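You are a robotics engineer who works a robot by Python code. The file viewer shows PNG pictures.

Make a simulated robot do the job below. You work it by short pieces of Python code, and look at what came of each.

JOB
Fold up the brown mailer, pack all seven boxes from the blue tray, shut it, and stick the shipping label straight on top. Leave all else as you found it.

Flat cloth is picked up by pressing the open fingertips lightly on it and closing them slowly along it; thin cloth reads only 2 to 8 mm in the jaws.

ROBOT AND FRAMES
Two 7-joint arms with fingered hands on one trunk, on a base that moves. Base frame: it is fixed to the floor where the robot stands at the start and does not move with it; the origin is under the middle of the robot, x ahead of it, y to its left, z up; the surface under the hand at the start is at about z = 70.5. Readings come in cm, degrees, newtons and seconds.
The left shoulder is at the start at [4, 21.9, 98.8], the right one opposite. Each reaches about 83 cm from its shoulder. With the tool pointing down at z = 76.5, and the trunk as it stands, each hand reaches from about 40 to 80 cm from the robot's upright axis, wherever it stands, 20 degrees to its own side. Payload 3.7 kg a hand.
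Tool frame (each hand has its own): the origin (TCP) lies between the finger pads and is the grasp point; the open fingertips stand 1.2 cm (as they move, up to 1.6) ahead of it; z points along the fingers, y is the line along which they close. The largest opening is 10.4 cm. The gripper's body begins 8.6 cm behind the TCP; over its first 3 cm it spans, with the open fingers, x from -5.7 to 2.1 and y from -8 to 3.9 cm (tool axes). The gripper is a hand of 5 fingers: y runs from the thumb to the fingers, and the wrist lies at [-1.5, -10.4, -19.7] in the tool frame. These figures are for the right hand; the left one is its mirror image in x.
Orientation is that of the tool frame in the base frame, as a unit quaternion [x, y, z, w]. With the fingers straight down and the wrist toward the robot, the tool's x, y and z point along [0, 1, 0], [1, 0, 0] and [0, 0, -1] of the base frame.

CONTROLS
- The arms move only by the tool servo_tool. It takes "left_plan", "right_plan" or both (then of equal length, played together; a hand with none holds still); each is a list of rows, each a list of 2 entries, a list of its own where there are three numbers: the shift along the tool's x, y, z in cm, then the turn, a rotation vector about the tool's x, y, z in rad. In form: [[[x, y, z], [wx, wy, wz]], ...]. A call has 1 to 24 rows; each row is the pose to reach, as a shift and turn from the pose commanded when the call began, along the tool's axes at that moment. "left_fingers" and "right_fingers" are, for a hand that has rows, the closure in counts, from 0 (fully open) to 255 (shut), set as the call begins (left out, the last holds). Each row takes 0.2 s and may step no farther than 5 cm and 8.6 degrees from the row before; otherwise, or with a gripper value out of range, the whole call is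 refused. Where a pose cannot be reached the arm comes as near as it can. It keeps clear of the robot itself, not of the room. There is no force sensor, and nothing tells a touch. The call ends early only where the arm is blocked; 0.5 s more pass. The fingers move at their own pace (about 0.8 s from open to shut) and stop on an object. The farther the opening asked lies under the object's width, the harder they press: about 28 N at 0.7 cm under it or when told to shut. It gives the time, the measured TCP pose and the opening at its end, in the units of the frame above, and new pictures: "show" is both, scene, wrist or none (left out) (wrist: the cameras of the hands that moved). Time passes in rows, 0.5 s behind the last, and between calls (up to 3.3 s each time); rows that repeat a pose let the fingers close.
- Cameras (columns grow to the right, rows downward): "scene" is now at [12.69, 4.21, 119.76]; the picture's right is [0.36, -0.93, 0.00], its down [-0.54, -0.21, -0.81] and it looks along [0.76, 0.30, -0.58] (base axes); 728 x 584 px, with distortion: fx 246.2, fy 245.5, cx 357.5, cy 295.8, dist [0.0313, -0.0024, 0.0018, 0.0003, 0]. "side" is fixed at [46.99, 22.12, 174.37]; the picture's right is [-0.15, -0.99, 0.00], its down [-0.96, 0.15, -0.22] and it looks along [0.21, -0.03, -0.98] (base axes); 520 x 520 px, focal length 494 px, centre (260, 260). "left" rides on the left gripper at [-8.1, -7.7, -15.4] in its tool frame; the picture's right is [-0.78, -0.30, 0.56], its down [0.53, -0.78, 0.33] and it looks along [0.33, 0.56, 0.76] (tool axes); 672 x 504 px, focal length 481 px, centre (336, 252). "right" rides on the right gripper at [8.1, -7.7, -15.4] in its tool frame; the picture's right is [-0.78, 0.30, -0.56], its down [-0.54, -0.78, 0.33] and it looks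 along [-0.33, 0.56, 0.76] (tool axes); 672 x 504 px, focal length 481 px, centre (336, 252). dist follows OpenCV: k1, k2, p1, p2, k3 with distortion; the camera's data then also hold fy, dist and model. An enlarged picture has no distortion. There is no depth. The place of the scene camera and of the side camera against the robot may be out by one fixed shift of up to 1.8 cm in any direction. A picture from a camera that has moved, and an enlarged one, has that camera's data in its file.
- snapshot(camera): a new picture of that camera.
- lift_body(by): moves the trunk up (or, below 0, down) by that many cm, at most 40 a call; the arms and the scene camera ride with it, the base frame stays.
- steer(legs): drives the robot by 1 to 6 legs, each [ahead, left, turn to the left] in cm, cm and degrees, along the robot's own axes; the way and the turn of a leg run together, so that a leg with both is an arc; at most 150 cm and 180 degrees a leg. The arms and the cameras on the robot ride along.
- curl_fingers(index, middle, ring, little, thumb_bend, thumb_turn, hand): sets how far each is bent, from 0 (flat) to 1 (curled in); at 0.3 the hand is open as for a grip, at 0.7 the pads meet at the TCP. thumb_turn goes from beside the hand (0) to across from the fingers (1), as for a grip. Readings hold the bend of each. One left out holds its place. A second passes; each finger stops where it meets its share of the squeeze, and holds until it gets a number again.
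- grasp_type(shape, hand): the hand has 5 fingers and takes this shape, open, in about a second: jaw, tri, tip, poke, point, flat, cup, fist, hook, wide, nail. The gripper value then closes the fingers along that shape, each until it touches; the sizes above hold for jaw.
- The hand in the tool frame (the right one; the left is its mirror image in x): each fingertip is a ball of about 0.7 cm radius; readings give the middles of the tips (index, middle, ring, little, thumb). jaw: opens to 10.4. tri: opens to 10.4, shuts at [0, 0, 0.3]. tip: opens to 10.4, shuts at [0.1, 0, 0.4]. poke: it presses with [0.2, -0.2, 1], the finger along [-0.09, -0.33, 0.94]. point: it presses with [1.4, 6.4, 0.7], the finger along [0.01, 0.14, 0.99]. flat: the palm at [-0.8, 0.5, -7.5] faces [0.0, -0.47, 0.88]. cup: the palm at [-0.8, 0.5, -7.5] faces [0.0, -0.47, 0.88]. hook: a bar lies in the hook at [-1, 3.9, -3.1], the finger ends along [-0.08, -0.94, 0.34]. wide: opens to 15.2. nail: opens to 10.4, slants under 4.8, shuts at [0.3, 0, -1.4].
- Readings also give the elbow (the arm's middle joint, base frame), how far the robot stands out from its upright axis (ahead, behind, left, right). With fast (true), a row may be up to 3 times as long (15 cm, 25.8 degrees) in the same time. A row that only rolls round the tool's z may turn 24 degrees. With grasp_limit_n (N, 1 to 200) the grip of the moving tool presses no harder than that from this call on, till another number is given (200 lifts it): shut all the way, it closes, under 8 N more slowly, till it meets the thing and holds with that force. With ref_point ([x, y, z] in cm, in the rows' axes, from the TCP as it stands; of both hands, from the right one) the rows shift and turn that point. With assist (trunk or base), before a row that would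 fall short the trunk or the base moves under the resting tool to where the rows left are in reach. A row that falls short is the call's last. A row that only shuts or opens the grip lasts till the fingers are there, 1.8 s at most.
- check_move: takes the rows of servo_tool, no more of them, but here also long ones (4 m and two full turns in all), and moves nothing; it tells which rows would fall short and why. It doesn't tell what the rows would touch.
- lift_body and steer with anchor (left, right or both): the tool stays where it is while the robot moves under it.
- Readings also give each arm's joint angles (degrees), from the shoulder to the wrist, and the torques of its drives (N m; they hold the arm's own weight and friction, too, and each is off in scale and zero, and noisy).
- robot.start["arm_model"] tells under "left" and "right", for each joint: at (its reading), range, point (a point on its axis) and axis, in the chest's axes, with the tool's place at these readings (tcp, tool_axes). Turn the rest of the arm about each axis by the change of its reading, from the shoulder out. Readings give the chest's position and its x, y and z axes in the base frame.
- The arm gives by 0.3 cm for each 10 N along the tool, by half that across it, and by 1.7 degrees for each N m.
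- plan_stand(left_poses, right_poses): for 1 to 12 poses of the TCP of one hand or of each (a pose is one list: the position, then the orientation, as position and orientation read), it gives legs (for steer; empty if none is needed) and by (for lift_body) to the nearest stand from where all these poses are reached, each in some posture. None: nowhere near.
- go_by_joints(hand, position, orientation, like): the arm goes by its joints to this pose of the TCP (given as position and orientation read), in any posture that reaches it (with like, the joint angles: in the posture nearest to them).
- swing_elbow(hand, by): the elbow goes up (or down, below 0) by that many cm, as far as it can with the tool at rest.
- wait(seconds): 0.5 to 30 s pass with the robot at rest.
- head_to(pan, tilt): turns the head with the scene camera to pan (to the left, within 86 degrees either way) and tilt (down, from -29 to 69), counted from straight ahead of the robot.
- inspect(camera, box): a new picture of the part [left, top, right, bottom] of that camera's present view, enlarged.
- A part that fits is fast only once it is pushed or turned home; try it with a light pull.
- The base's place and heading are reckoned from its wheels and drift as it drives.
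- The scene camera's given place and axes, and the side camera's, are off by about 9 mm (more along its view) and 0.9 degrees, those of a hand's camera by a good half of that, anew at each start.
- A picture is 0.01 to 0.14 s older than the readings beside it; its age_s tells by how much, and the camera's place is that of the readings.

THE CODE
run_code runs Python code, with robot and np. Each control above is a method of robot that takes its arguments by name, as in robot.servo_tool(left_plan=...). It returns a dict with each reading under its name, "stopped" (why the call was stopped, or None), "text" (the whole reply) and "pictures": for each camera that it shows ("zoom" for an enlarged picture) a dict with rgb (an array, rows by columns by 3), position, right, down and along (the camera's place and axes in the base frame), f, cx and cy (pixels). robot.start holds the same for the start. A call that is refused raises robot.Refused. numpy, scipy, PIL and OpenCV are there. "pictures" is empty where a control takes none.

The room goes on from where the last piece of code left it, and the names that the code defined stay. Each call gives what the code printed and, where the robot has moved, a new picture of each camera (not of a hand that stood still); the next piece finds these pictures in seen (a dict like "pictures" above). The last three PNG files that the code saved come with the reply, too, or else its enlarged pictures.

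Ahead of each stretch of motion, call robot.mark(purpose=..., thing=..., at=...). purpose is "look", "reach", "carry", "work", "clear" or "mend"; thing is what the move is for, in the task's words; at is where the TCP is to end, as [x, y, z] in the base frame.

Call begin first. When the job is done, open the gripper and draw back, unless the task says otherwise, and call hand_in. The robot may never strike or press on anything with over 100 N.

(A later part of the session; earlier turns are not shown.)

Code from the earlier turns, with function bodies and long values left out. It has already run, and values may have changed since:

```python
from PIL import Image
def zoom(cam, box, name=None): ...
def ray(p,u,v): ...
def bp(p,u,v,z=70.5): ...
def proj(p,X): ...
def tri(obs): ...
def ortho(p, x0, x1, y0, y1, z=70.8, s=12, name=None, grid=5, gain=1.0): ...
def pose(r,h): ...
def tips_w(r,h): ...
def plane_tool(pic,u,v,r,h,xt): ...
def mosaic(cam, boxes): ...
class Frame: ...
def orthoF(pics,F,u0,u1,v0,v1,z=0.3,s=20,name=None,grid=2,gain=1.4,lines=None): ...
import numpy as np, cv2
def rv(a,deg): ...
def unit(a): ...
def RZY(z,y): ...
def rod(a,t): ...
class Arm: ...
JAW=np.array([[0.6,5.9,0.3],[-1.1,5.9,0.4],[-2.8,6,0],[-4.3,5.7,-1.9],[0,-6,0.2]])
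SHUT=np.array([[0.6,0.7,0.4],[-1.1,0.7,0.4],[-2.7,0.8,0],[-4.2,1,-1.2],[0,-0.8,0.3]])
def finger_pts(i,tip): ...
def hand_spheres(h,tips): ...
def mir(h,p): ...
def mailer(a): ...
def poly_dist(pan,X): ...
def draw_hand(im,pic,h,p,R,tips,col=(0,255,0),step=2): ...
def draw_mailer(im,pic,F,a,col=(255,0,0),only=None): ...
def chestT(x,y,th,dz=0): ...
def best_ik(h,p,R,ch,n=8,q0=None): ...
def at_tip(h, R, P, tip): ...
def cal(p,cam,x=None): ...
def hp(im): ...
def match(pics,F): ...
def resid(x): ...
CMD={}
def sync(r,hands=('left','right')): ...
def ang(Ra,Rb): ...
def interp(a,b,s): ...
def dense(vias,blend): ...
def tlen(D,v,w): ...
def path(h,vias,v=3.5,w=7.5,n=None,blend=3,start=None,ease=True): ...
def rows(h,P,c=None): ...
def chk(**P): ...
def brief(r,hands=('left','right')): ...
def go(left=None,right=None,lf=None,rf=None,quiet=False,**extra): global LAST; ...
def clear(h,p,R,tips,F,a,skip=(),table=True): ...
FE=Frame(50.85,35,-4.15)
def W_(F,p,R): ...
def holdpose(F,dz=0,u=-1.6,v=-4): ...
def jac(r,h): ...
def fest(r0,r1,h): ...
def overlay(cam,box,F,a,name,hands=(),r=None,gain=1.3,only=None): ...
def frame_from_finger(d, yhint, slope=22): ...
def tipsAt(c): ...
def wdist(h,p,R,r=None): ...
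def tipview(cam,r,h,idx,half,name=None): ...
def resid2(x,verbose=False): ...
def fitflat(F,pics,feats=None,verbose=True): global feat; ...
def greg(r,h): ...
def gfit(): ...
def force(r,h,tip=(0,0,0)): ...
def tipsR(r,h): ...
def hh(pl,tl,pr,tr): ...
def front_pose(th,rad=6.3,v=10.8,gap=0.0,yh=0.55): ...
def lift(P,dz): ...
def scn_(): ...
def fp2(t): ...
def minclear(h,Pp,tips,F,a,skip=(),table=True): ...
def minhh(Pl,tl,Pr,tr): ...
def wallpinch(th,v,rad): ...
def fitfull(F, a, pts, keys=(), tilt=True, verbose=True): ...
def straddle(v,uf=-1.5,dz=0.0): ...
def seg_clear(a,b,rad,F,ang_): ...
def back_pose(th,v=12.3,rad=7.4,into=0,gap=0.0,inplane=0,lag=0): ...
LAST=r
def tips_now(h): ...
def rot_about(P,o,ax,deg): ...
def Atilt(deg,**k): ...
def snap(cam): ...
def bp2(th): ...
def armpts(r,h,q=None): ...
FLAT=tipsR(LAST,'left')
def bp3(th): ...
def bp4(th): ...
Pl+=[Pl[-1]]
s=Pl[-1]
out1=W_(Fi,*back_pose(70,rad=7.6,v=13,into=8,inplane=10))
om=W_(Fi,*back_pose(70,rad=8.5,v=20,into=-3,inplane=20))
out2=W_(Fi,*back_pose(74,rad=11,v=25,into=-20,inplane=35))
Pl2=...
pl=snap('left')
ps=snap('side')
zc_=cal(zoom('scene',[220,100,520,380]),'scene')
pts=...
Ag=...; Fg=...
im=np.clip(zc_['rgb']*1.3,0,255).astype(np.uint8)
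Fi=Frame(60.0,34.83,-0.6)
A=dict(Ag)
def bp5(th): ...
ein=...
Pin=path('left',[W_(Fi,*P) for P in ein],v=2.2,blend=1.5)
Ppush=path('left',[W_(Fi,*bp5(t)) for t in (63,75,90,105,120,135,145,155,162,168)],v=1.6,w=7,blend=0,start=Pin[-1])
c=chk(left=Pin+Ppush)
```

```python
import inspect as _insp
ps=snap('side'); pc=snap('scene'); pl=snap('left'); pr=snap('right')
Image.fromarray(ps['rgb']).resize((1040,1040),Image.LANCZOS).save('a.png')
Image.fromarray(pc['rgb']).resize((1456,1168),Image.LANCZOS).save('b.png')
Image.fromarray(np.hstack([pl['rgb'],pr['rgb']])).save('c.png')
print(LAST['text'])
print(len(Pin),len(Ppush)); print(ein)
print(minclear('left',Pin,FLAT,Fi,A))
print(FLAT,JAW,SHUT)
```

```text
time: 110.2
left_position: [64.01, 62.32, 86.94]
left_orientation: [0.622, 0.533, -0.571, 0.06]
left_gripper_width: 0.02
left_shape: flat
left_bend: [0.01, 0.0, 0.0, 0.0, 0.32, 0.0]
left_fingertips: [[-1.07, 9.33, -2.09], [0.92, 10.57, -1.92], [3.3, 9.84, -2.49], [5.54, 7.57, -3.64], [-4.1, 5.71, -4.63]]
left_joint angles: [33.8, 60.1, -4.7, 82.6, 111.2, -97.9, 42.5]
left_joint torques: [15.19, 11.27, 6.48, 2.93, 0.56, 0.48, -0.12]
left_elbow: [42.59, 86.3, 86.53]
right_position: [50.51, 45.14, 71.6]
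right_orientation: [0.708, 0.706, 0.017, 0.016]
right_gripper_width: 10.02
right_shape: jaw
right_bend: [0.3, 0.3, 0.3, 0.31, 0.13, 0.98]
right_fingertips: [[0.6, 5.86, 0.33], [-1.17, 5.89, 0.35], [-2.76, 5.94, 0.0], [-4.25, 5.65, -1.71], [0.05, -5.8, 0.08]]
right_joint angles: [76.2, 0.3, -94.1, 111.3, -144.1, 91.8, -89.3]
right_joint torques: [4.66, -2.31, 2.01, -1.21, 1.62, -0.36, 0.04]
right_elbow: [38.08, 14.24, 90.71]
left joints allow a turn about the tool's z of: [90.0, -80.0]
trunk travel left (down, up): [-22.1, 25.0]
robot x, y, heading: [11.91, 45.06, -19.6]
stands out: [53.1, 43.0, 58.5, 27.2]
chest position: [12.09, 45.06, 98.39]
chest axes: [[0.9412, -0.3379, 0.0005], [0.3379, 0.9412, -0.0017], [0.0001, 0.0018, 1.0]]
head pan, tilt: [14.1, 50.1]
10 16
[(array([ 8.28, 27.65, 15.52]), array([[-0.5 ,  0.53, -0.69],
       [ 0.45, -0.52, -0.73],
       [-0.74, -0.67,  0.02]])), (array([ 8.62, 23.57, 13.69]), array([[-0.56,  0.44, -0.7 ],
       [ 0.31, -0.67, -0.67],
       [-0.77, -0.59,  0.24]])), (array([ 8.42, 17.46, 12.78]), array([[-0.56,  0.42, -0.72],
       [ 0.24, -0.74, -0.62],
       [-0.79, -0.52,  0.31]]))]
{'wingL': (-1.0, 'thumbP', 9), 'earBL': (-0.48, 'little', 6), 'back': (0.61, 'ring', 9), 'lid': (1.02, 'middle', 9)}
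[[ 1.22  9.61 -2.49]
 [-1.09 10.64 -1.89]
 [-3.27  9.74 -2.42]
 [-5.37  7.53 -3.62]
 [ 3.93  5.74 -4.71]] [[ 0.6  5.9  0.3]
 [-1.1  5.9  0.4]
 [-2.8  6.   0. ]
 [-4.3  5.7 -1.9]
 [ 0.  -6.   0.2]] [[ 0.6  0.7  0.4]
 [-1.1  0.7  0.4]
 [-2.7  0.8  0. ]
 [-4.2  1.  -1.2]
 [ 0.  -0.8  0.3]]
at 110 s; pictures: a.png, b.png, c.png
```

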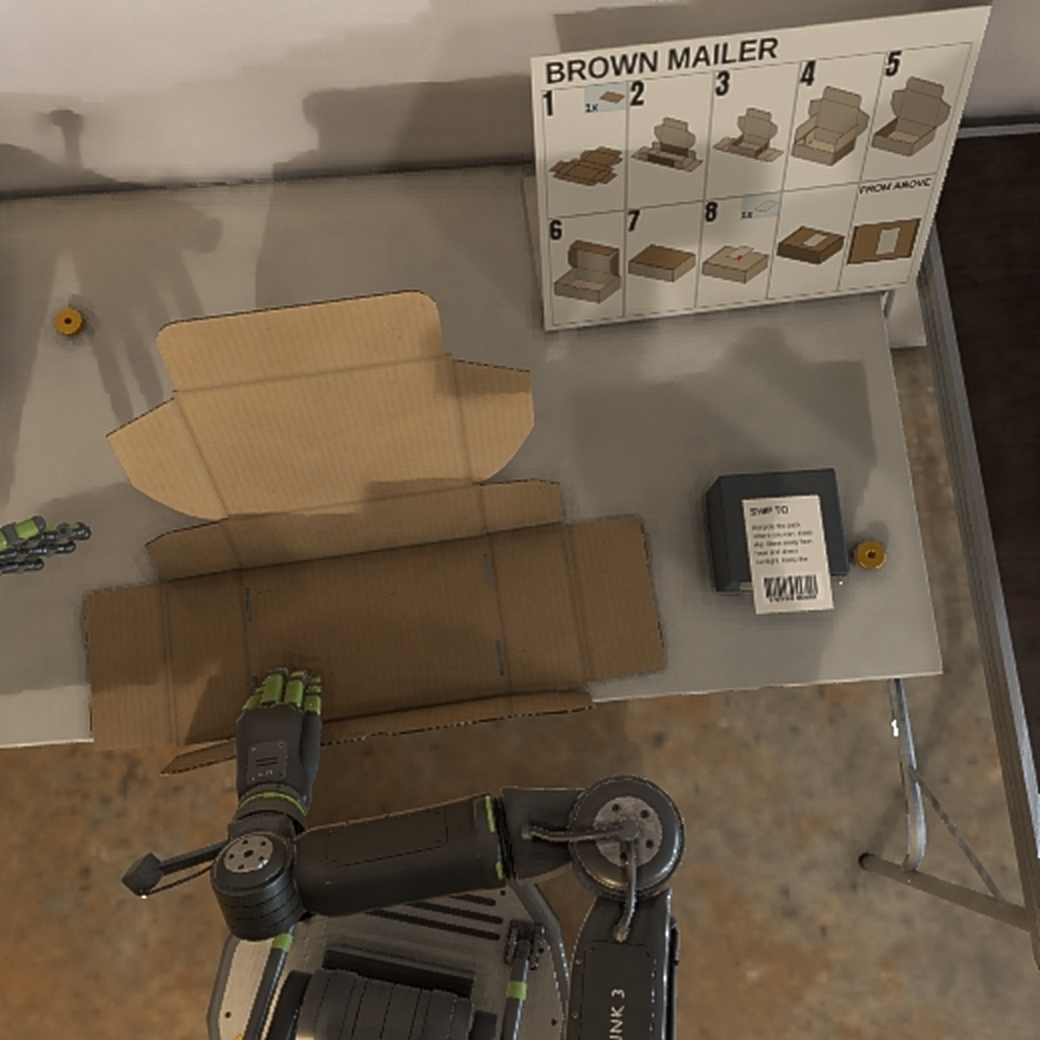

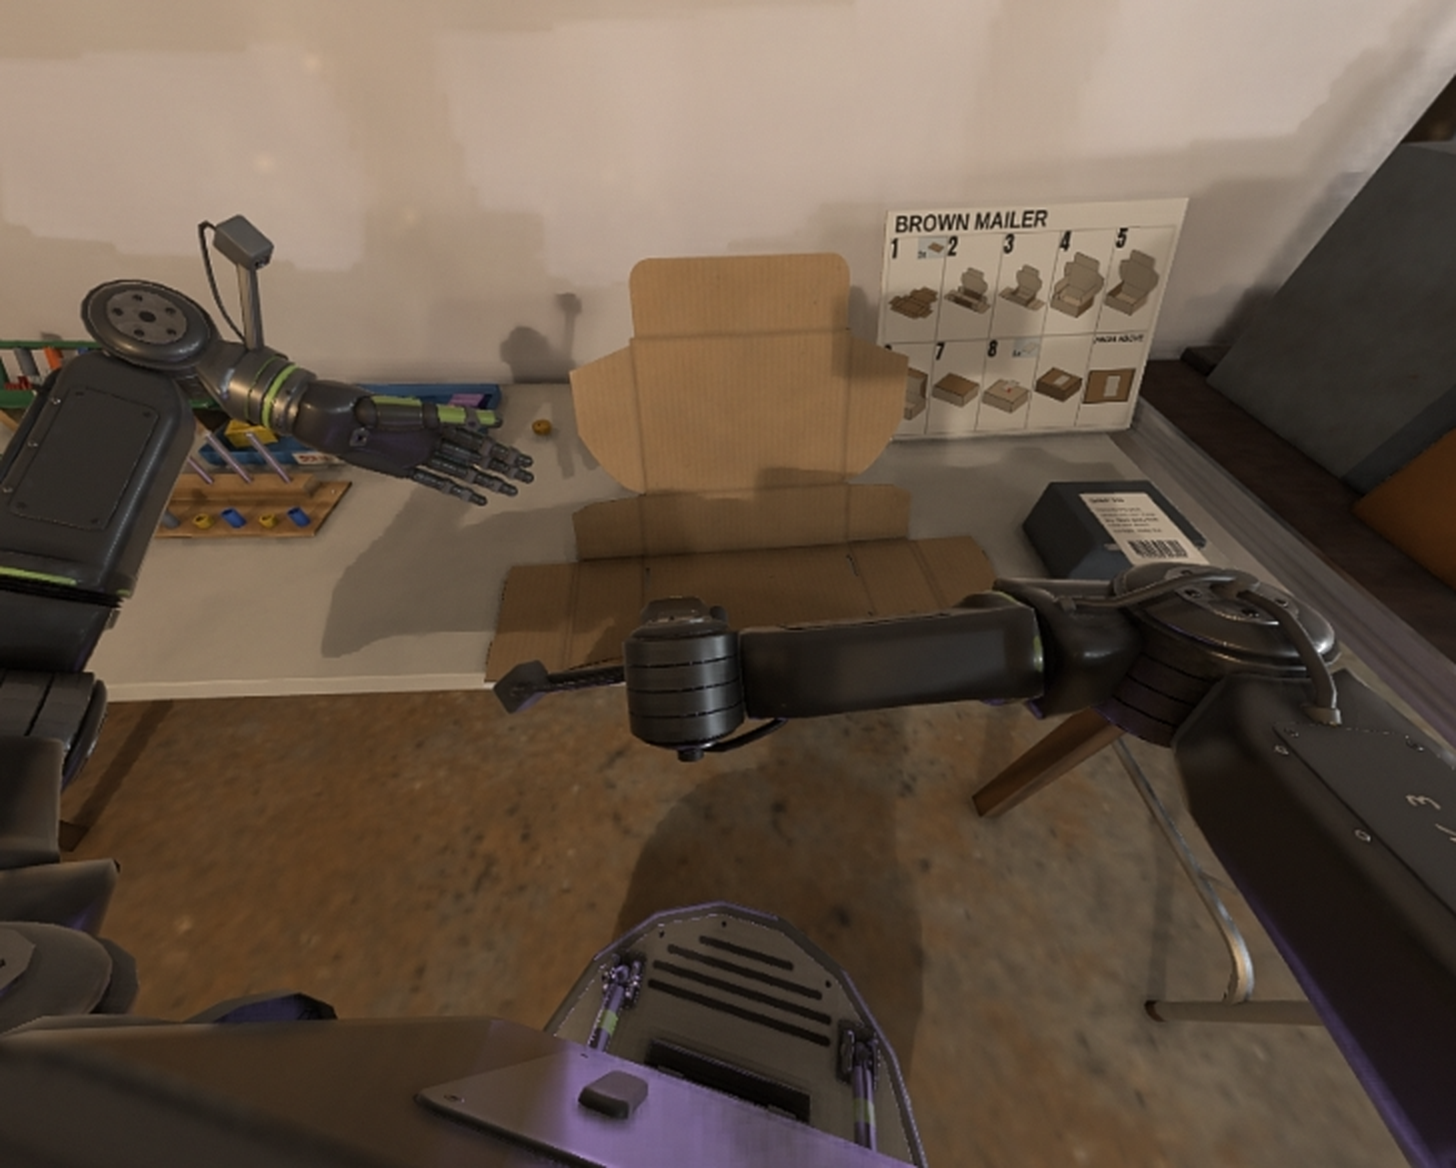

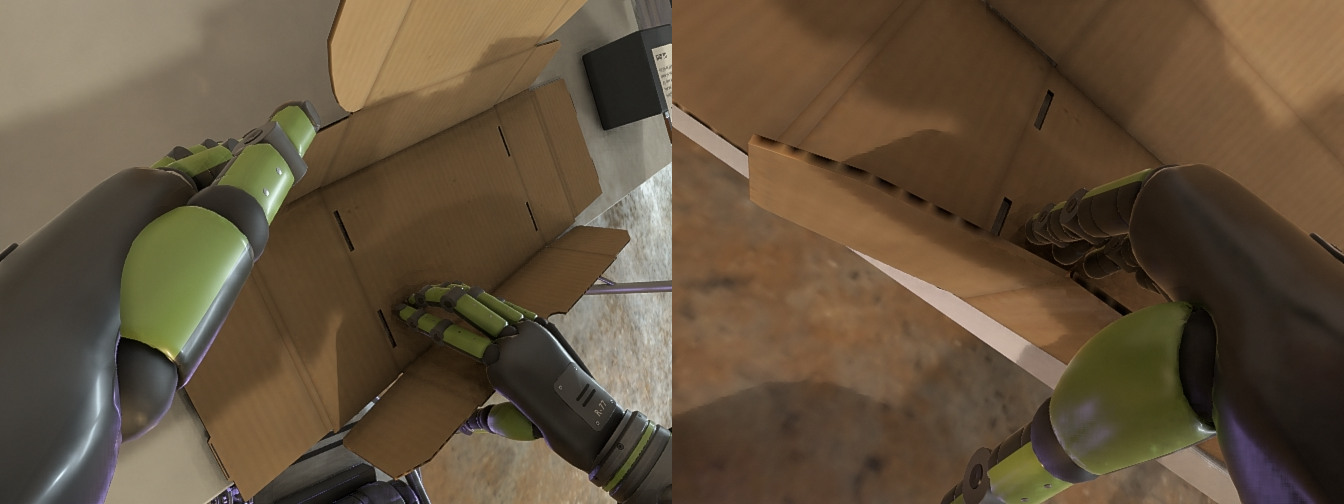

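```python
def bp6(th): return back_pose(th,rad=np.interp(th,[130,165],[7.3,6.9]),v=np.interp(th,[90,160],[10.0,9.5]),into=np.interp(th,[60,100,135,165],[3,14,18,30]),inplane=np.interp(th,[60,100,140,165],[12,8,5,0]),lag=np.interp(th,[56,70,100,140,165],[6,5,2,7,14]))
for lag in (0,4,8,12):
  for th in (52,56,60):
    P=W_(Fi,*back_pose(th,rad=7.3,v=10,into=3,inplane=12,lag=lag))
    print(lag,th,clear('left',*P,FLAT,Fi,A), round(wdist('left',*P),1))
for p,R in Pin: print(Fi.l(p+R@mir('left',FLAT[1])).round(1), clear('left',p,R,FLAT,Fi,A))
for p,R in Ppush: print(Fi.l(p+R@mir('left',FLAT[1])).round(1))
```

```text
0 52 {'wingL': (-0.46, 'thumbP'), 'earBL': (0.07, 'little'), 'back': (0.76, 'little'), 'lid': (1.4, 'middle'), 'table': (2.08, 'littleM')} 58.4
0 56 {'wingL': (-1.02, 'thumbP'), 'earBL': (-0.19, 'little'), 'back': (0.49, 'ring'), 'lid': (0.86, 'middle'), 'table': (2.33, 'littleM')} 57.6
0 60 {'wingL': (-0.84, 'thumb'), 'earBL': (-0.46, 'little'), 'back': (0.09, 'ring'), 'lid': (0.28, 'index')} 56.8
4 52 {'earBL': (-0.15, 'little'), 'wingL': (-0.09, 'thumbP'), 'back': (0.64, 'little'), 'lid': (1.44, 'middle'), 'table': (2.2, 'littleM')} 58.7
4 56 {'wingL': (-0.89, 'thumbP'), 'earBL': (-0.42, 'little'), 'back': (0.38, 'ring'), 'lid': (0.89, 'middle'), 'table': (2.43, 'littleM')} 58.0
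4 60 {'wingL': (-0.87, 'thumb'), 'earBL': (-0.69, 'little'), 'back': (-0.01, 'ring'), 'lid': (0.35, 'middle')} 57.1
8 52 {'earBL': (-0.37, 'little'), 'wingL': (0.29, 'thumbP'), 'back': (0.54, 'little'), 'lid': (1.48, 'middle'), 'table': (2.32, 'littleM')} 59.1
8 56 {'earBL': (-0.65, 'little'), 'wingL': (-0.59, 'thumbP'), 'back': (0.25, 'ring'), 'lid': (0.93, 'middle')} 58.3
8 60 {'wingL': (-0.94, 'thumbP'), 'earBL': (-0.76, 'little'), 'back': (-0.12, 'ring'), 'lid': (0.39, 'middle')} 57.5
12 52 {'earBL': (-0.58, 'little'), 'back': (0.48, 'little'), 'wingL': (0.63, 'thumbMC'), 'lid': (1.51, 'middle'), 'table': (2.46, 'littleM')} 59.4
12 56 {'earBL': (-0.79, 'little'), 'wingL': (-0.19, 'thumbP'), 'back': (0.13, 'ring'), 'lid': (0.97, 'middle')} 58.6
12 60 {'wingL': (-0.98, 'thumbP'), 'earBL': (-0.81, 'little'), 'back': (-0.25, 'ring'), 'lid': (0.42, 'middle')} 57.8
[12.9 25.  10. ] {}
[13.5 24.7  9.2] {}
[14.1 24.4  8.3] {}
[14.5 23.6  7.5] {}
[14.4 21.1  6.8] {'earBL': (1.32, 'ring')}
[14.1 18.5  6.2] {'earBL': (0.32, 'ring'), 'wingL': (2.25, 'index')}
[13.9 16.2  6. ] {'earBL': (-0.48, 'little'), 'wingL': (1.21, 'thumb')}
[13.8 14.   5.9] {'earBL': (-0.35, 'little'), 'wingL': (0.13, 'thumb'), 'back': (1.35, 'middle'), 'lid': (1.82, 'middle')}
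[13.7 12.1  5.8] {'wingL': (-0.85, 'thumbP'), 'earBL': (-0.24, 'little'), 'back': (0.76, 'ring'), 'lid': (1.13, 'middle')}
[13.6 11.   5.8] {'wingL': (-1.0, 'thumbP'), 'earBL': (-0.19, 'little'), 'back': (0.61, 'ring'), 'lid': (1.02, 'middle')}
[13.3 10.6  6. ]
[12.6 10.   6.3]
[11.9 10.   6.7]
[11. 10.  7.]
[10.2 10.   7.3]
[ 9.3 10.   7.4]
[8.4 9.9 7.4]
[7.4 9.9 7.3]
[6.3 9.8 7. ]
[5.3 9.8 6.6]
[4.4 9.7 6. ]
[3.7 9.6 5.3]
[3.1 9.6 4.5]
[2.5 9.5 3.6]
[2.2 9.5 2.8]
[2.1 9.5 2.4]
at 110 s; pictures: none, as the robot has not moved
```

```python
def bp6(th): return back_pose(th,rad=np.interp(th,[46,70,130,165],[7.6,7.3,7.3,6.9]),v=np.interp(th,[48,66,90,160],[11.0,10.2,10.0,9.5]),into=np.interp(th,[48,60,100,135,165],[6,7,14,18,30]),inplane=np.interp(th,[48,60,100,140,165],[14,12,8,5,0]),lag=np.interp(th,[48,70,100,140,165],[4,3,2,7,14]))
ein=[back_pose(55,rad=9.5,v=23.5,into=-8,inplane=24,lag=4),back_pose(48,rad=8.0,v=18.5,into=3,inplane=17,lag=4),bp6(48)]
Pin=path('left',[W_(Fi,*e) for e in ein],v=3.2)
for p,R in Pin: print(Fi.l(p+R@mir('left',FLAT[1])).round(1), clear('left',p,R,FLAT,Fi,A), round(wdist('left',p,R),1))
ths=[55,62,69,76,83,90,97,104,111,118,125,132,139,146,152,158,163,167]
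Ppush=[W_(Fi,*bp6(t)) for t in ths]
print(chk(left=Pin+Ppush[:12]))
for t,P in zip(ths,Ppush):
    a=dict(A); a['back']=max(t,63)
    print(t,clear('left',*P,FLAT,Fi,a), hh(P,FLAT,CMD['right'],JAW))
```

```text
[12.9 25.  10. ] {} 50.1
[13.4 24.7  9.3] {} 52.3
[13.9 24.3  8.6] {} 54.8
[14.3 23.9  7.9] {} 57.1
[14.6 23.   7.3] {} 59.1
[14.7 21.4  6.5] {'earBL': (1.67, 'ring')} 60.7
[14.6 18.7  5.8] {'earBL': (0.91, 'ring')} 61.8
[14.5 15.3  5.4] {'earBL': (0.17, 'little')} 61.9
[14.4 12.6  5.3] {'earBL': (0.28, 'little'), 'back': (1.54, 'ring'), 'wingL': (1.79, 'thumbP'), 'lid': (2.08, 'middle'), 'table': (2.26, 'littleM')} 61.5
[14.4 11.   5.2] {'earBL': (0.35, 'little'), 'back': (1.24, 'ring'), 'wingL': (1.51, 'thumbP'), 'lid': (2.06, 'middle'), 'table': (2.11, 'littleM')} 61.4
left hand would fall short: row 7, 8, 9 (row 7: joint 6 at its end (1 is at the shoulder); short by 1.5 cm and 5.0 degrees; another posture of the arm reaches the last pose; with assist the robot looks for a place from which the rows are in reach)
left fingertips at the last pose, as now bent (base frame): [[62.8, 45.6, 78.4], [64.4, 44.5, 76.8], [65.8, 45.7, 75.1], [67.1, 48.4, 73.6], [61.5, 49.6, 81.6]]
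{'stopped': None, 'text': 'left hand would fall short: row 7, 8, 9 (row 7: joint 6 at its end (1 is at the shoulder); short by 1.5 cm and 5.0 degrees; another posture of the arm reaches the last pose; with assist the robot looks for a place from which the rows are in reach)\nleft fingertips at the last pose, as now bent (base frame): [[62.8, 45.6, 78.4], [64.4, 44.5, 76.8], [65.8, 45.7, 75.1], [67.1, 48.4, 73.6], [61.5, 49.6, 81.6]]', 'left hand would fall short': 'row 7, 8, 9 (row 7: joint 6 at its end (1 is at the shoulder); short by 1.5 cm and 5.0 degrees; another posture of the arm reaches the last pose; with assist the robot looks for a place from which the rows are in reach)', 'left fingertips at the last pose, as now bent (base frame)': [[62.8, 45.6, 78.4], [64.4, 44.5, 76.8], [65.8, 45.7, 75.1], [67.1, 48.4, 73.6], [61.5, 49.6, 81.6]], 'pictures': {}}
55 {'earBL': (-0.12, 'little'), 'wingL': (-0.07, 'thumbP'), 'back': (0.58, 'ring'), 'lid': (1.14, 'middle'), 'table': (2.38, 'littleM')} (14.2, 'little', 'middleM')
62 {'wingL': (-0.88, 'thumb'), 'earBL': (-0.54, 'little'), 'back': (-0.08, 'ring'), 'lid': (0.18, 'index')} (13.7, 'little', 'middleM')
69 {'wingL': (-0.81, 'thumb'), 'earBL': (-0.51, 'little'), 'back': (-0.14, 'ring'), 'lid': (0.02, 'index')} (13.2, 'little', 'middleM')
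76 {'wingL': (-0.89, 'thumb'), 'earBL': (-0.42, 'little'), 'back': (-0.11, 'ring'), 'lid': (0.03, 'index')} (12.9, 'little', 'middleM')
83 {'wingL': (-0.85, 'thumb'), 'earBL': (-0.32, 'little'), 'back': (-0.08, 'ring'), 'lid': (0.05, 'index')} (12.4, 'ring', 'middleM')
90 {'wingL': (-0.93, 'thumbP'), 'earBL': (-0.23, 'little'), 'back': (-0.05, 'ring'), 'lid': (0.07, 'index')} (11.8, 'ring', 'middleM')
97 {'wingL': (-0.98, 'thumbP'), 'earBL': (-0.14, 'little'), 'back': (-0.02, 'ring'), 'lid': (0.08, 'index')} (11.2, 'ring', 'middleM')
104 {'wingL': (-0.81, 'thumbP'), 'earBL': (-0.1, 'little'), 'back': (-0.02, 'ring'), 'lid': (0.12, 'index')} (10.4, 'middle', 'middleP')
111 {'wingL': (-0.62, 'thumbP'), 'earBL': (-0.1, 'little'), 'back': (-0.03, 'ring'), 'lid': (0.17, 'index')} (9.5, 'middle', 'middleP')
118 {'wingL': (-0.44, 'thumbP'), 'earBL': (-0.11, 'little'), 'back': (-0.05, 'ring'), 'lid': (0.21, 'middle')} (8.5, 'index', 'middleP')
125 {'wingL': (-0.25, 'thumbP'), 'earBL': (-0.12, 'little'), 'back': (-0.07, 'ring'), 'lid': (0.21, 'middle'), 'sideL': (2.41, 'little'), 'base': (2.44, 'little')} (7.4, 'index', 'middleP')
132 {'earBL': (-0.13, 'little'), 'back': (-0.09, 'ring'), 'wingL': (-0.07, 'thumbP'), 'lid': (0.22, 'middle'), 'sideL': (2.17, 'little'), 'base': (2.18, 'little'), 'table': (2.43, 'little')} (6.3, 'index', 'middleP')
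139 {'back': (-0.08, 'ring'), 'earBL': (-0.07, 'little'), 'lid': (0.27, 'middle'), 'wingL': (0.27, 'thumbP'), 'sideL': (1.89, 'little'), 'base': (1.9, 'little'), 'table': (2.15, 'little')} (5.3, 'index', 'middleP')
146 {'back': (-0.1, 'ring'), 'earBL': (-0.03, 'little'), 'lid': (0.33, 'middle'), 'wingL': (0.8, 'thumbP'), 'base': (1.56, 'little'), 'sideL': (1.56, 'little'), 'table': (1.82, 'little')} (4.4, 'index', 'middleP')
152 {'back': (-0.13, 'ring'), 'earBL': (-0.01, 'little'), 'lid': (0.37, 'middle'), 'wingL': (1.19, 'middle'), 'base': (1.26, 'little'), 'sideL': (1.26, 'little'), 'table': (1.52, 'little')} (3.8, 'index', 'middleP')
158 {'back': (-0.15, 'ring'), 'earBL': (0.0, 'little'), 'lid': (0.42, 'middle'), 'base': (0.96, 'little'), 'sideL': (0.98, 'little'), 'table': (1.22, 'little'), 'wingL': (1.36, 'middle')} (3.2, 'index', 'middleM')
163 {'back': (-0.18, 'ring'), 'earBL': (0.01, 'little'), 'lid': (0.47, 'middle'), 'base': (0.71, 'little'), 'sideL': (0.76, 'little'), 'table': (0.97, 'little'), 'wingL': (1.46, 'index')} (2.9, 'index', 'middleM')
167 {'back': (-0.19, 'ring'), 'earBL': (0.01, 'little'), 'lid': (0.48, 'middle'), 'base': (0.54, 'little'), 'sideL': (0.61, 'little'), 'table': (0.8, 'little'), 'wingL': (1.49, 'index')} (2.5, 'index', 'middleM')
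at 110 s; pictures: scene, side
```

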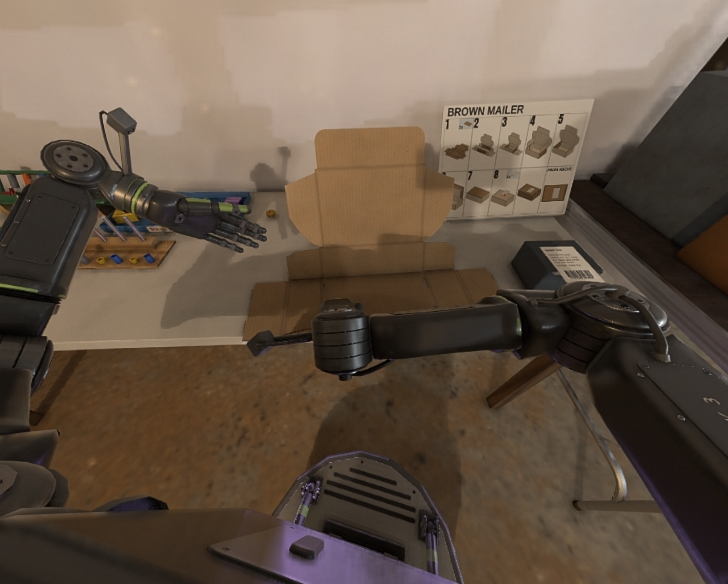

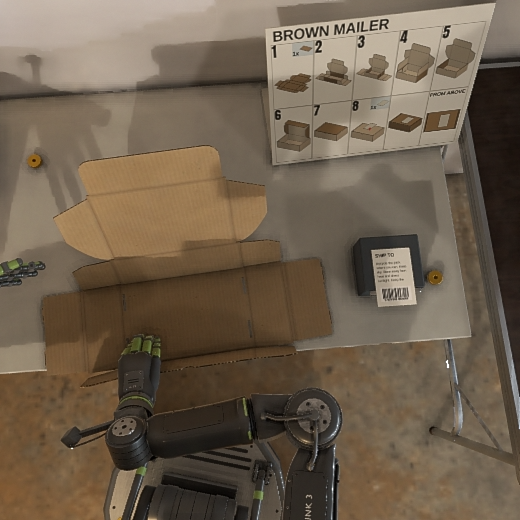

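```python
def bp6(th): return back_pose(th,rad=np.interp(th,[46,70,130,165],[7.6,7.3,7.3,6.9]),v=np.interp(th,[48,66,90,160],[11.0,10.2,10.0,9.5]),into=np.interp(th,[48,62,100,135,165],[1,4,14,18,30]),inplane=np.interp(th,[48,60,100,140,165],[14,12,8,5,0]),lag=np.interp(th,[48,70,100,140,165],[3,3,2,7,14]))
ein=[back_pose(55,rad=9.5,v=23.5,into=-10,inplane=24,lag=3),back_pose(49,rad=8.0,v=18.5,into=-3,inplane=17,lag=3),bp6(49)]
Pin=path('left',[W_(Fi,*e) for e in ein],v=3.2)
for p,R in Pin: print(Fi.l(p+R@mir('left',FLAT[1])).round(1), clear('left',p,R,FLAT,Fi,A), round(wdist('left',p,R),1))
ths=[56,63,70,77,84,91,98,105,112,119,126,133,140,146,152,158,163,167]
Ppush=[W_(Fi,*bp6(t)) for t in ths]
print(chk(left=Pin+Ppush[:12])['text'])
```

```text
[12.9 24.9 10. ] {} 50.1
[13.4 24.6  9.2] {} 52.3
[14.  24.2  8.4] {} 54.8
[14.5 23.6  7.7] {} 57.1
[14.7 22.1  6.9] {'earBL': (2.3, 'ring')} 58.6
[14.6 19.1  5.9] {'earBL': (0.7, 'ring')} 59.4
[14.4 15.6  5.5] {'earBL': (-0.19, 'little'), 'wingL': (2.16, 'thumb')} 59.3
[14.3 12.7  5.3] {'earBL': (-0.03, 'little'), 'wingL': (0.79, 'thumbP'), 'back': (1.43, 'ring'), 'lid': (1.96, 'middle')} 59.1
[14.3 11.   5.3] {'earBL': (0.05, 'little'), 'wingL': (0.43, 'thumbP'), 'back': (1.09, 'ring'), 'lid': (1.84, 'middle'), 'table': (2.44, 'littleM')} 59.1
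every row is in reach
left fingertips at the last pose, as now bent (base frame): [[62.7, 45.6, 78.2], [64.3, 44.5, 76.7], [65.7, 45.7, 75.0], [67.0, 48.4, 73.6], [61.4, 49.6, 81.5]]
every row is in reach
left fingertips at the last pose, as now bent (base frame): [[62.7, 45.6, 78.2], [64.3, 44.5, 76.7], [65.7, 45.7, 75.0], [67.0, 48.4, 73.6], [61.4, 49.6, 81.5]]
at 110 s; pictures: scene, side
```

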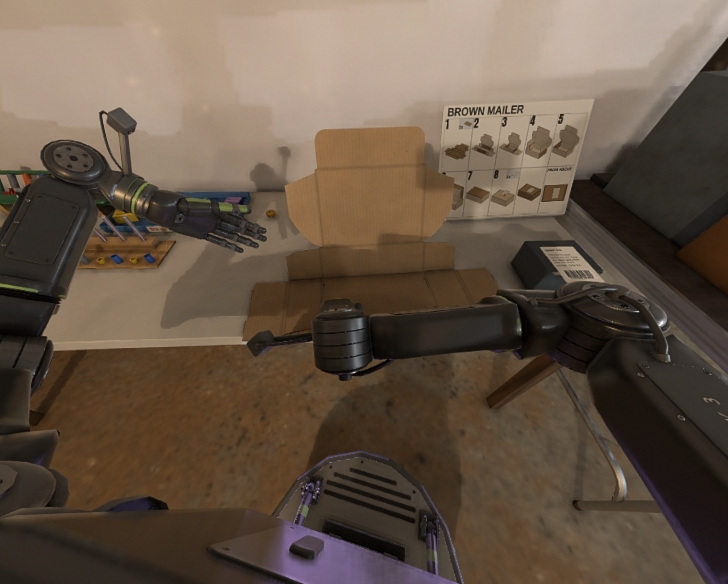

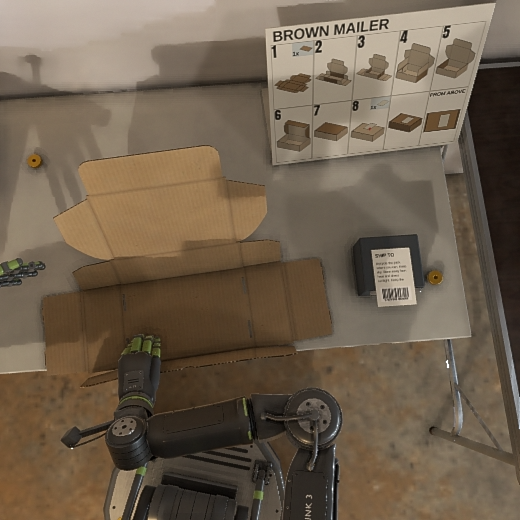

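```python
robot.mark(purpose="work",thing="back wall of the brown mailer",at=[float(x) for x in Ppush[11][0].round(1)])
r=go(left=Pin+Ppush[:12])
print(force(r,'right')[0],force(r,'left',FLAT[1])[0])
a=dict(A); a['back']=133
overlay('side',(20,180,340,430),Fi,a,'a.png',hands=('left','right'))
```

```text
TEXT: ["left joints allow a turn about the tool's z of: [50.0, -190.0]"]
left p [58.63 53.42 74.55] err [0.19 0.12 0.1 ] rot [-0.3 -0.6  0.4] w 0.02 
   q [25.3, 39.4, -5.4, 81.1, 109.4, -97.7, -18.9] tau [14.8, 7.75, 4.05, 5.02, 0.87, -0.55, -0.04] 
   tips [[-1.24, 9.75, -2.42], [1.06, 10.58, -1.86], [3.3, 9.84, -2.49], [5.53, 7.52, -3.6], [-4.1, 5.71, -4.63]] [0.0, 0.0, 0.0, 0.01, 0.32, 0.0]
t 114.9 stopped None chest [12.09, 45.02, 98.38]
[-2.53 -3.07 23.6 ] [ 2.37 -0.01  0.93]
at 115 s; pictures: scene, left, side, a.png
```

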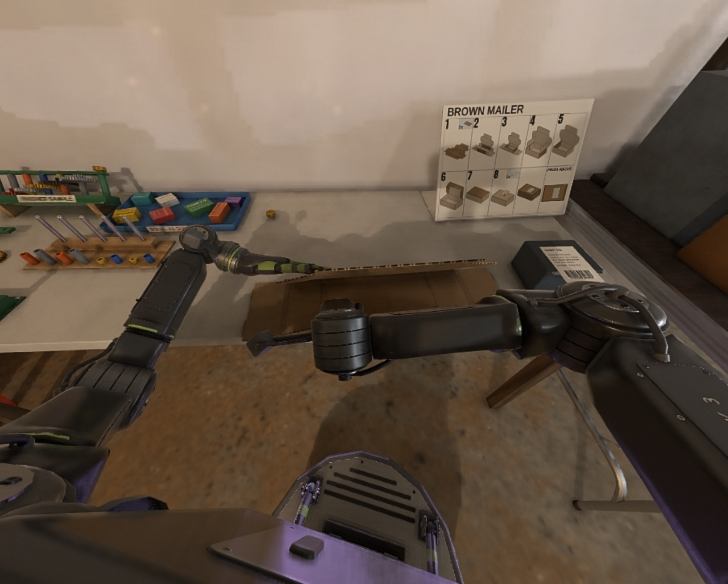

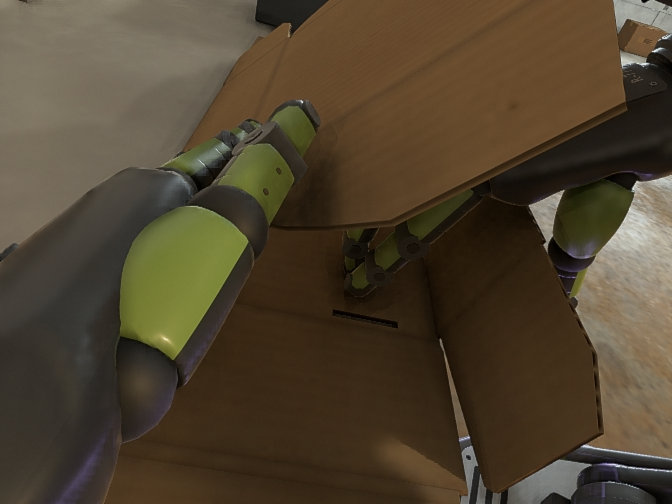

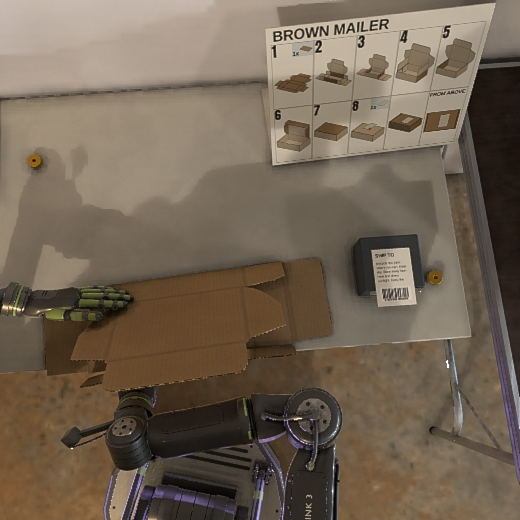

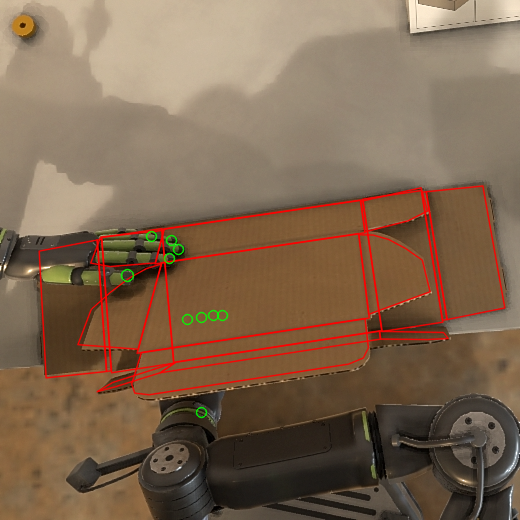

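```python
robot.mark(purpose="work",thing="back wall of the brown mailer",at=[float(x) for x in Ppush[-1][0].round(1)])
r=go(left=Ppush[12:])
print(force(r,'right')[0],force(r,'left',FLAT[1])[0])
print(Fi.l(tips_w(r,'left')).round(2))
a=dict(A); a['back']=163; a['lid']=-30
overlay('side',(20,180,340,430),Fi,a,'a.png',hands=('left','right'))
```

```text
TEXT: ["left joints allow a turn about the tool's z of: [110.0, -230.0]"]
left p [59.92 54.26 71.16] err [ 0.41 -0.09  1.27] rot [-3.9 -0.8  1.8] w 0.02 
   q [26.2, 40.5, -7.4, 84.9, 99.7, -96.7, -41.9] tau [0.68, 5.77, -4.8, 2.41, -1.94, -3.45, -0.18] 
   tips [[-1.21, 10.1, -3.08], [1.11, 11.01, -2.38], [3.22, 9.73, -2.42], [5.5, 7.55, -3.5], [-4.12, 5.79, -4.8]] [0.0, 0.0, 0.0, 0.0, 0.7, 0.0]
t 116.7 stopped None chest [11.96, 44.94, 98.41]
[-3.25 -4.04 23.37] [10.99  6.24 19.44]
[[ 1.17 10.6   6.4 ]
 [ 3.06  9.53  5.  ]
 [ 4.82 10.76  3.78]
 [ 7.06 13.15  3.15]
 [-1.24 15.23  8.07]]
at 117 s; pictures: scene, left, side, a.png
```

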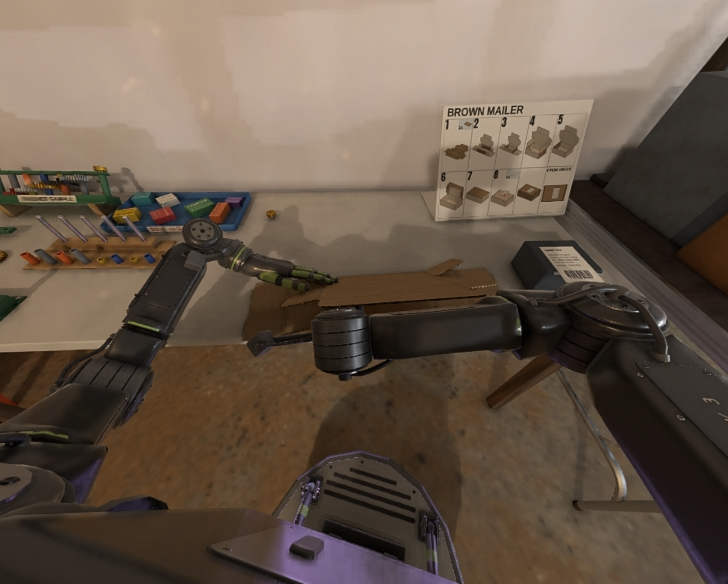

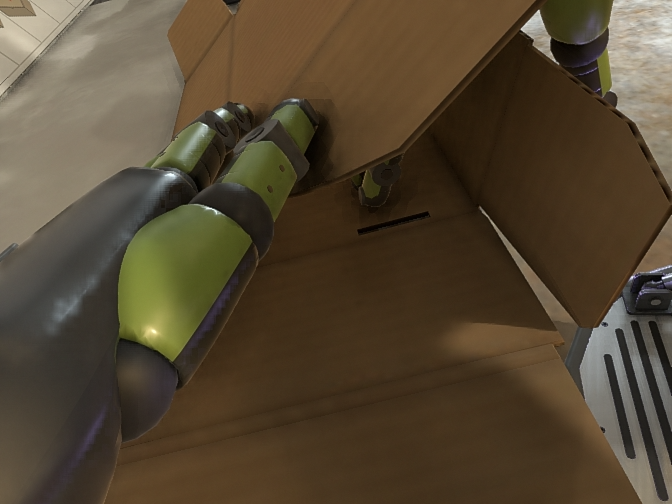

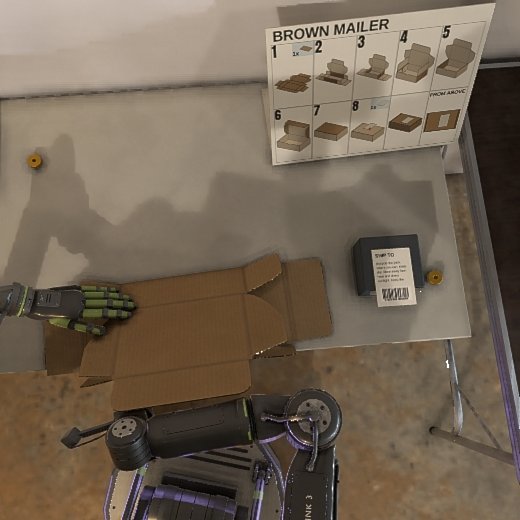

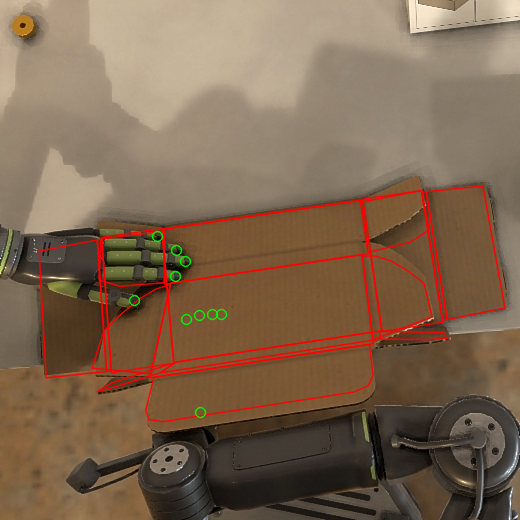

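```python
p1=cal(zoom('side',(200,235,330,365),'a.png'),'side')
p2=cal(zoom('scene',(230,220,520,360),'b.png'),'scene')
p3=cal(zoom('right',(0,0,672,504),'c.png'),'right')
```

```text
at 117 s; pictures: a.png, b.png, c.png
```

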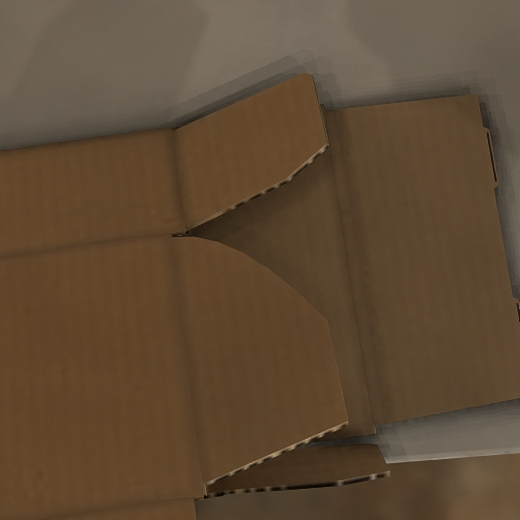

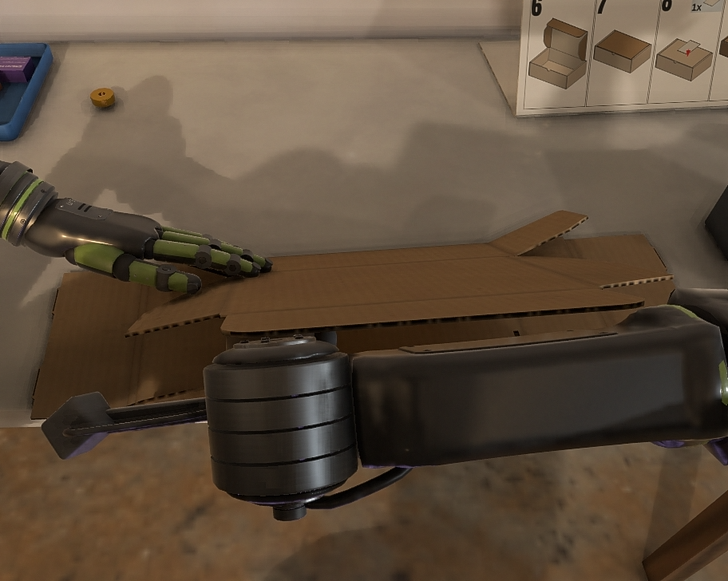

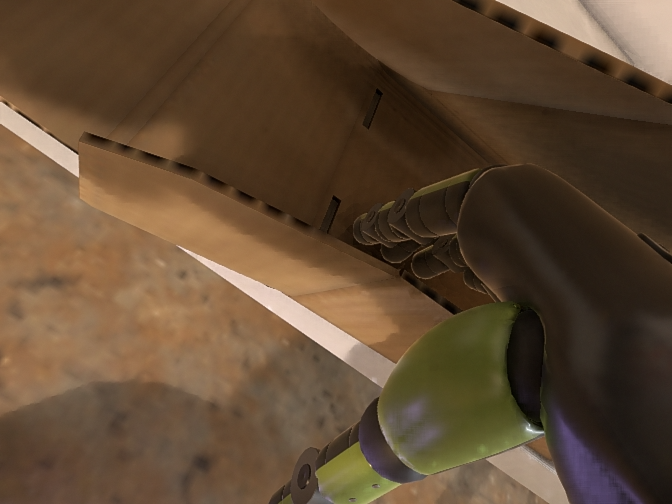

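```python
M=mailer({})
for k,v in M.items(): print(k, {kk:(np.round(vv,2).tolist()) for kk,vv in v.items() if kk not in('R','t')})
```

```text
base {'flat': [[-8.65, -13.35], [-8.65, 13.35], [8.65, 13.35], [8.65, -13.35]], 'P': [[-8.65, -13.35, 0.13], [-8.65, 13.35, 0.13], [8.65, 13.35, 0.13], [8.65, -13.35, 0.13]]}
front {'flat': [[-8.65, -13.05], [-8.65, 13.05], [-16.4, 13.05], [-16.4, -13.05]], 'P': [[-8.65, -13.05, 0.13], [-8.65, 13.05, 0.13], [-16.4, 13.05, 0.13], [-16.4, -13.05, 0.13]]}
back {'flat': [[8.65, -13.05], [8.65, 13.05], [16.55, 13.05], [16.55, -13.05]], 'P': [[8.65, -13.05, 0.13], [8.65, 13.05, 0.13], [16.55, 13.05, 0.13], [16.55, -13.05, 0.13]]}
lid {'flat': [[16.55, -12.25], [16.55, 12.25], [33.65, 12.25], [33.65, -12.25]], 'P': [[16.55, -12.25, 0.13], [16.55, 12.25, 0.13], [33.65, 12.25, 0.13], [33.65, -12.25, 0.13]]}
tuck {'flat': [[33.65, -11.8], [33.65, 11.8], [38.8, 11.8], [40.3, 11.2], [40.9, 9.7], [40.9, -9.7], [40.3, -11.2], [38.8, -11.8]], 'P': [[33.65, -11.8, 0.13], [33.65, 11.8, 0.13], [38.8, 11.8, 0.13], [40.3, 11.2, 0.13], [40.9, 9.7, 0.13], [40.9, -9.7, 0.13], [40.3, -11.2, 0.13], [38.8, -11.8, 0.13]]}
earFL {'flat': [[-8.95, 13.05], [-8.95, 21.25], [-14.8, 21.25], [-16.05, 18.6], [-16.35, 13.05]], 'P': [[-8.95, 13.05, 0.13], [-8.95, 21.25, 0.13], [-14.8, 21.25, 0.13], [-16.05, 18.6, 0.13], [-16.35, 13.05, 0.13]]}
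earBL {'flat': [[8.95, 13.05], [8.95, 21.25], [14.8, 21.25], [16.05, 18.6], [16.35, 13.05]], 'P': [[8.95, 13.05, 0.13], [8.95, 21.25, 0.13], [14.8, 21.25, 0.13], [16.05, 18.6, 0.13], [16.35, 13.05, 0.13]]}
sideL {'flat': [[-8.75, 13.35], [8.75, 13.35], [8.75, 21.25], [-8.75, 21.25]], 'P': [[-8.75, 13.35, 0.13], [8.75, 13.35, 0.13], [8.75, 21.25, 0.13], [-8.75, 21.25, 0.13]]}
stripL {'flat': [[-8.5, 21.25], [8.5, 21.25], [8.5, 21.85], [-8.5, 21.85]], 'P': [[-8.5, 21.25, 0.13], [8.5, 21.25, 0.13], [8.5, 21.85, 0.13], [-8.5, 21.85, 0.13]]}
innerL {'flat': [[-8.5, 21.85], [8.5, 21.85], [8.15, 29.45], [-8.15, 29.45]], 'P': [[-8.5, 21.85, 0.13], [8.5, 21.85, 0.13], [8.15, 29.45, 0.13], [-8.15, 29.45, 0.13]]}
wingL {'flat': [[16.8, 12.25], [17.3, 14.0], [18.8, 15.8], [21.3, 17.6], [24.2, 19.2], [30.5, 19.2], [33.0, 12.25]], 'P': [[16.8, 12.25, 0.13], [17.3, 14.0, 0.13], [18.8, 15.8, 0.13], [21.3, 17.6, 0.13], [24.2, 19.2, 0.13], [30.5, 19.2, 0.13], [33.0, 12.25, 0.13]]}
earFR {'flat': [[-8.95, -13.05], [-8.95, -21.25], [-14.8, -21.25], [-16.05, -18.6], [-16.35, -13.05]], 'P': [[-8.95, -13.05, 0.13], [-8.95, -21.25, 0.13], [-14.8, -21.25, 0.13], [-16.05, -18.6, 0.13], [-16.35, -13.05, 0.13]]}
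earBR {'flat': [[8.95, -13.05], [8.95, -21.25], [14.8, -21.25], [16.05, -18.6], [16.35, -13.05]], 'P': [[8.95, -13.05, 0.13], [8.95, -21.25, 0.13], [14.8, -21.25, 0.13], [16.05, -18.6, 0.13], [16.35, -13.05, 0.13]]}
sideR {'flat': [[-8.75, -13.35], [8.75, -13.35], [8.75, -21.25], [-8.75, -21.25]], 'P': [[-8.75, -13.35, 0.13], [8.75, -13.35, 0.13], [8.75, -21.25, 0.13], [-8.75, -21.25, 0.13]]}
stripR {'flat': [[-8.5, -21.25], [8.5, -21.25], [8.5, -21.85], [-8.5, -21.85]], 'P': [[-8.5, -21.25, 0.13], [8.5, -21.25, 0.13], [8.5, -21.85, 0.13], [-8.5, -21.85, 0.13]]}
innerR {'flat': [[-8.5, -21.85], [8.5, -21.85], [8.15, -29.45], [-8.15, -29.45]], 'P': [[-8.5, -21.85, 0.13], [8.5, -21.85, 0.13], [8.15, -29.45, 0.13], [-8.15, -29.45, 0.13]]}
wingR {'flat': [[16.8, -12.25], [17.3, -14.0], [18.8, -15.8], [21.3, -17.6], [24.2, -19.2], [30.5, -19.2], [33.0, -12.25]], 'P': [[16.8, -12.25, 0.13], [17.3, -14.0, 0.13], [18.8, -15.8, 0.13], [21.3, -17.6, 0.13], [24.2, -19.2, 0.13], [30.5, -19.2, 0.13], [33.0, -12.25, 0.13]]}
at 117 s; pictures: none, as the robot has not moved
```

```python
pts=[(p1,'back',(16.55,-12.25),(173,235)),(p1,'back',(8.65,-13.05),(173,128)),(p1,'lid',(33.65,-12.25),(205,497)),(p1,'earBR',(8.95,-21.25),(308,73)),(p1,'earBR',(14.8,-21.25),(329,145)),(p1,'wingR',(30.5,-19.2),(347,423)),(p1,'wingR',(24.2,-19.2),(327,320)),(p1,'innerR',(8.15,-29.45),(480,95)),
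(p2,'earBR',(14.8,-21.25),(587,216)),(p2,'earBR',(8.95,-21.25),(557,211)),(p2,'wingR',(30.5,-19.2),(672,276)),(p2,'lid',(33.65,-12.25),(603,287)),(p2,'innerR',(8.15,-29.45),(641,233)),(p2,'innerL',(8.15,29.45),(65,272)),(p2,'innerL',(-8.5,29.45),(31,418))]
a=dict(A); a.update(back=146,earBR=-30)
G,b=fitfull(Fi,a,pts,keys=('back','lid','earBR','wingR'),tilt=False)
```

```text
{'x': 60.17, 'y': 34.59, 'th': -0.83, 'back': 143.98, 'lid': -2.12, 'earBR': -21.39, 'wingR': 0.94} res [0.17 0.11 0.08 0.12 0.21 0.11 0.12 0.43 0.08 0.34 0.11 0.11 0.51 0.53
 0.43]
at 117 s; pictures: none, as the robot has not moved
```

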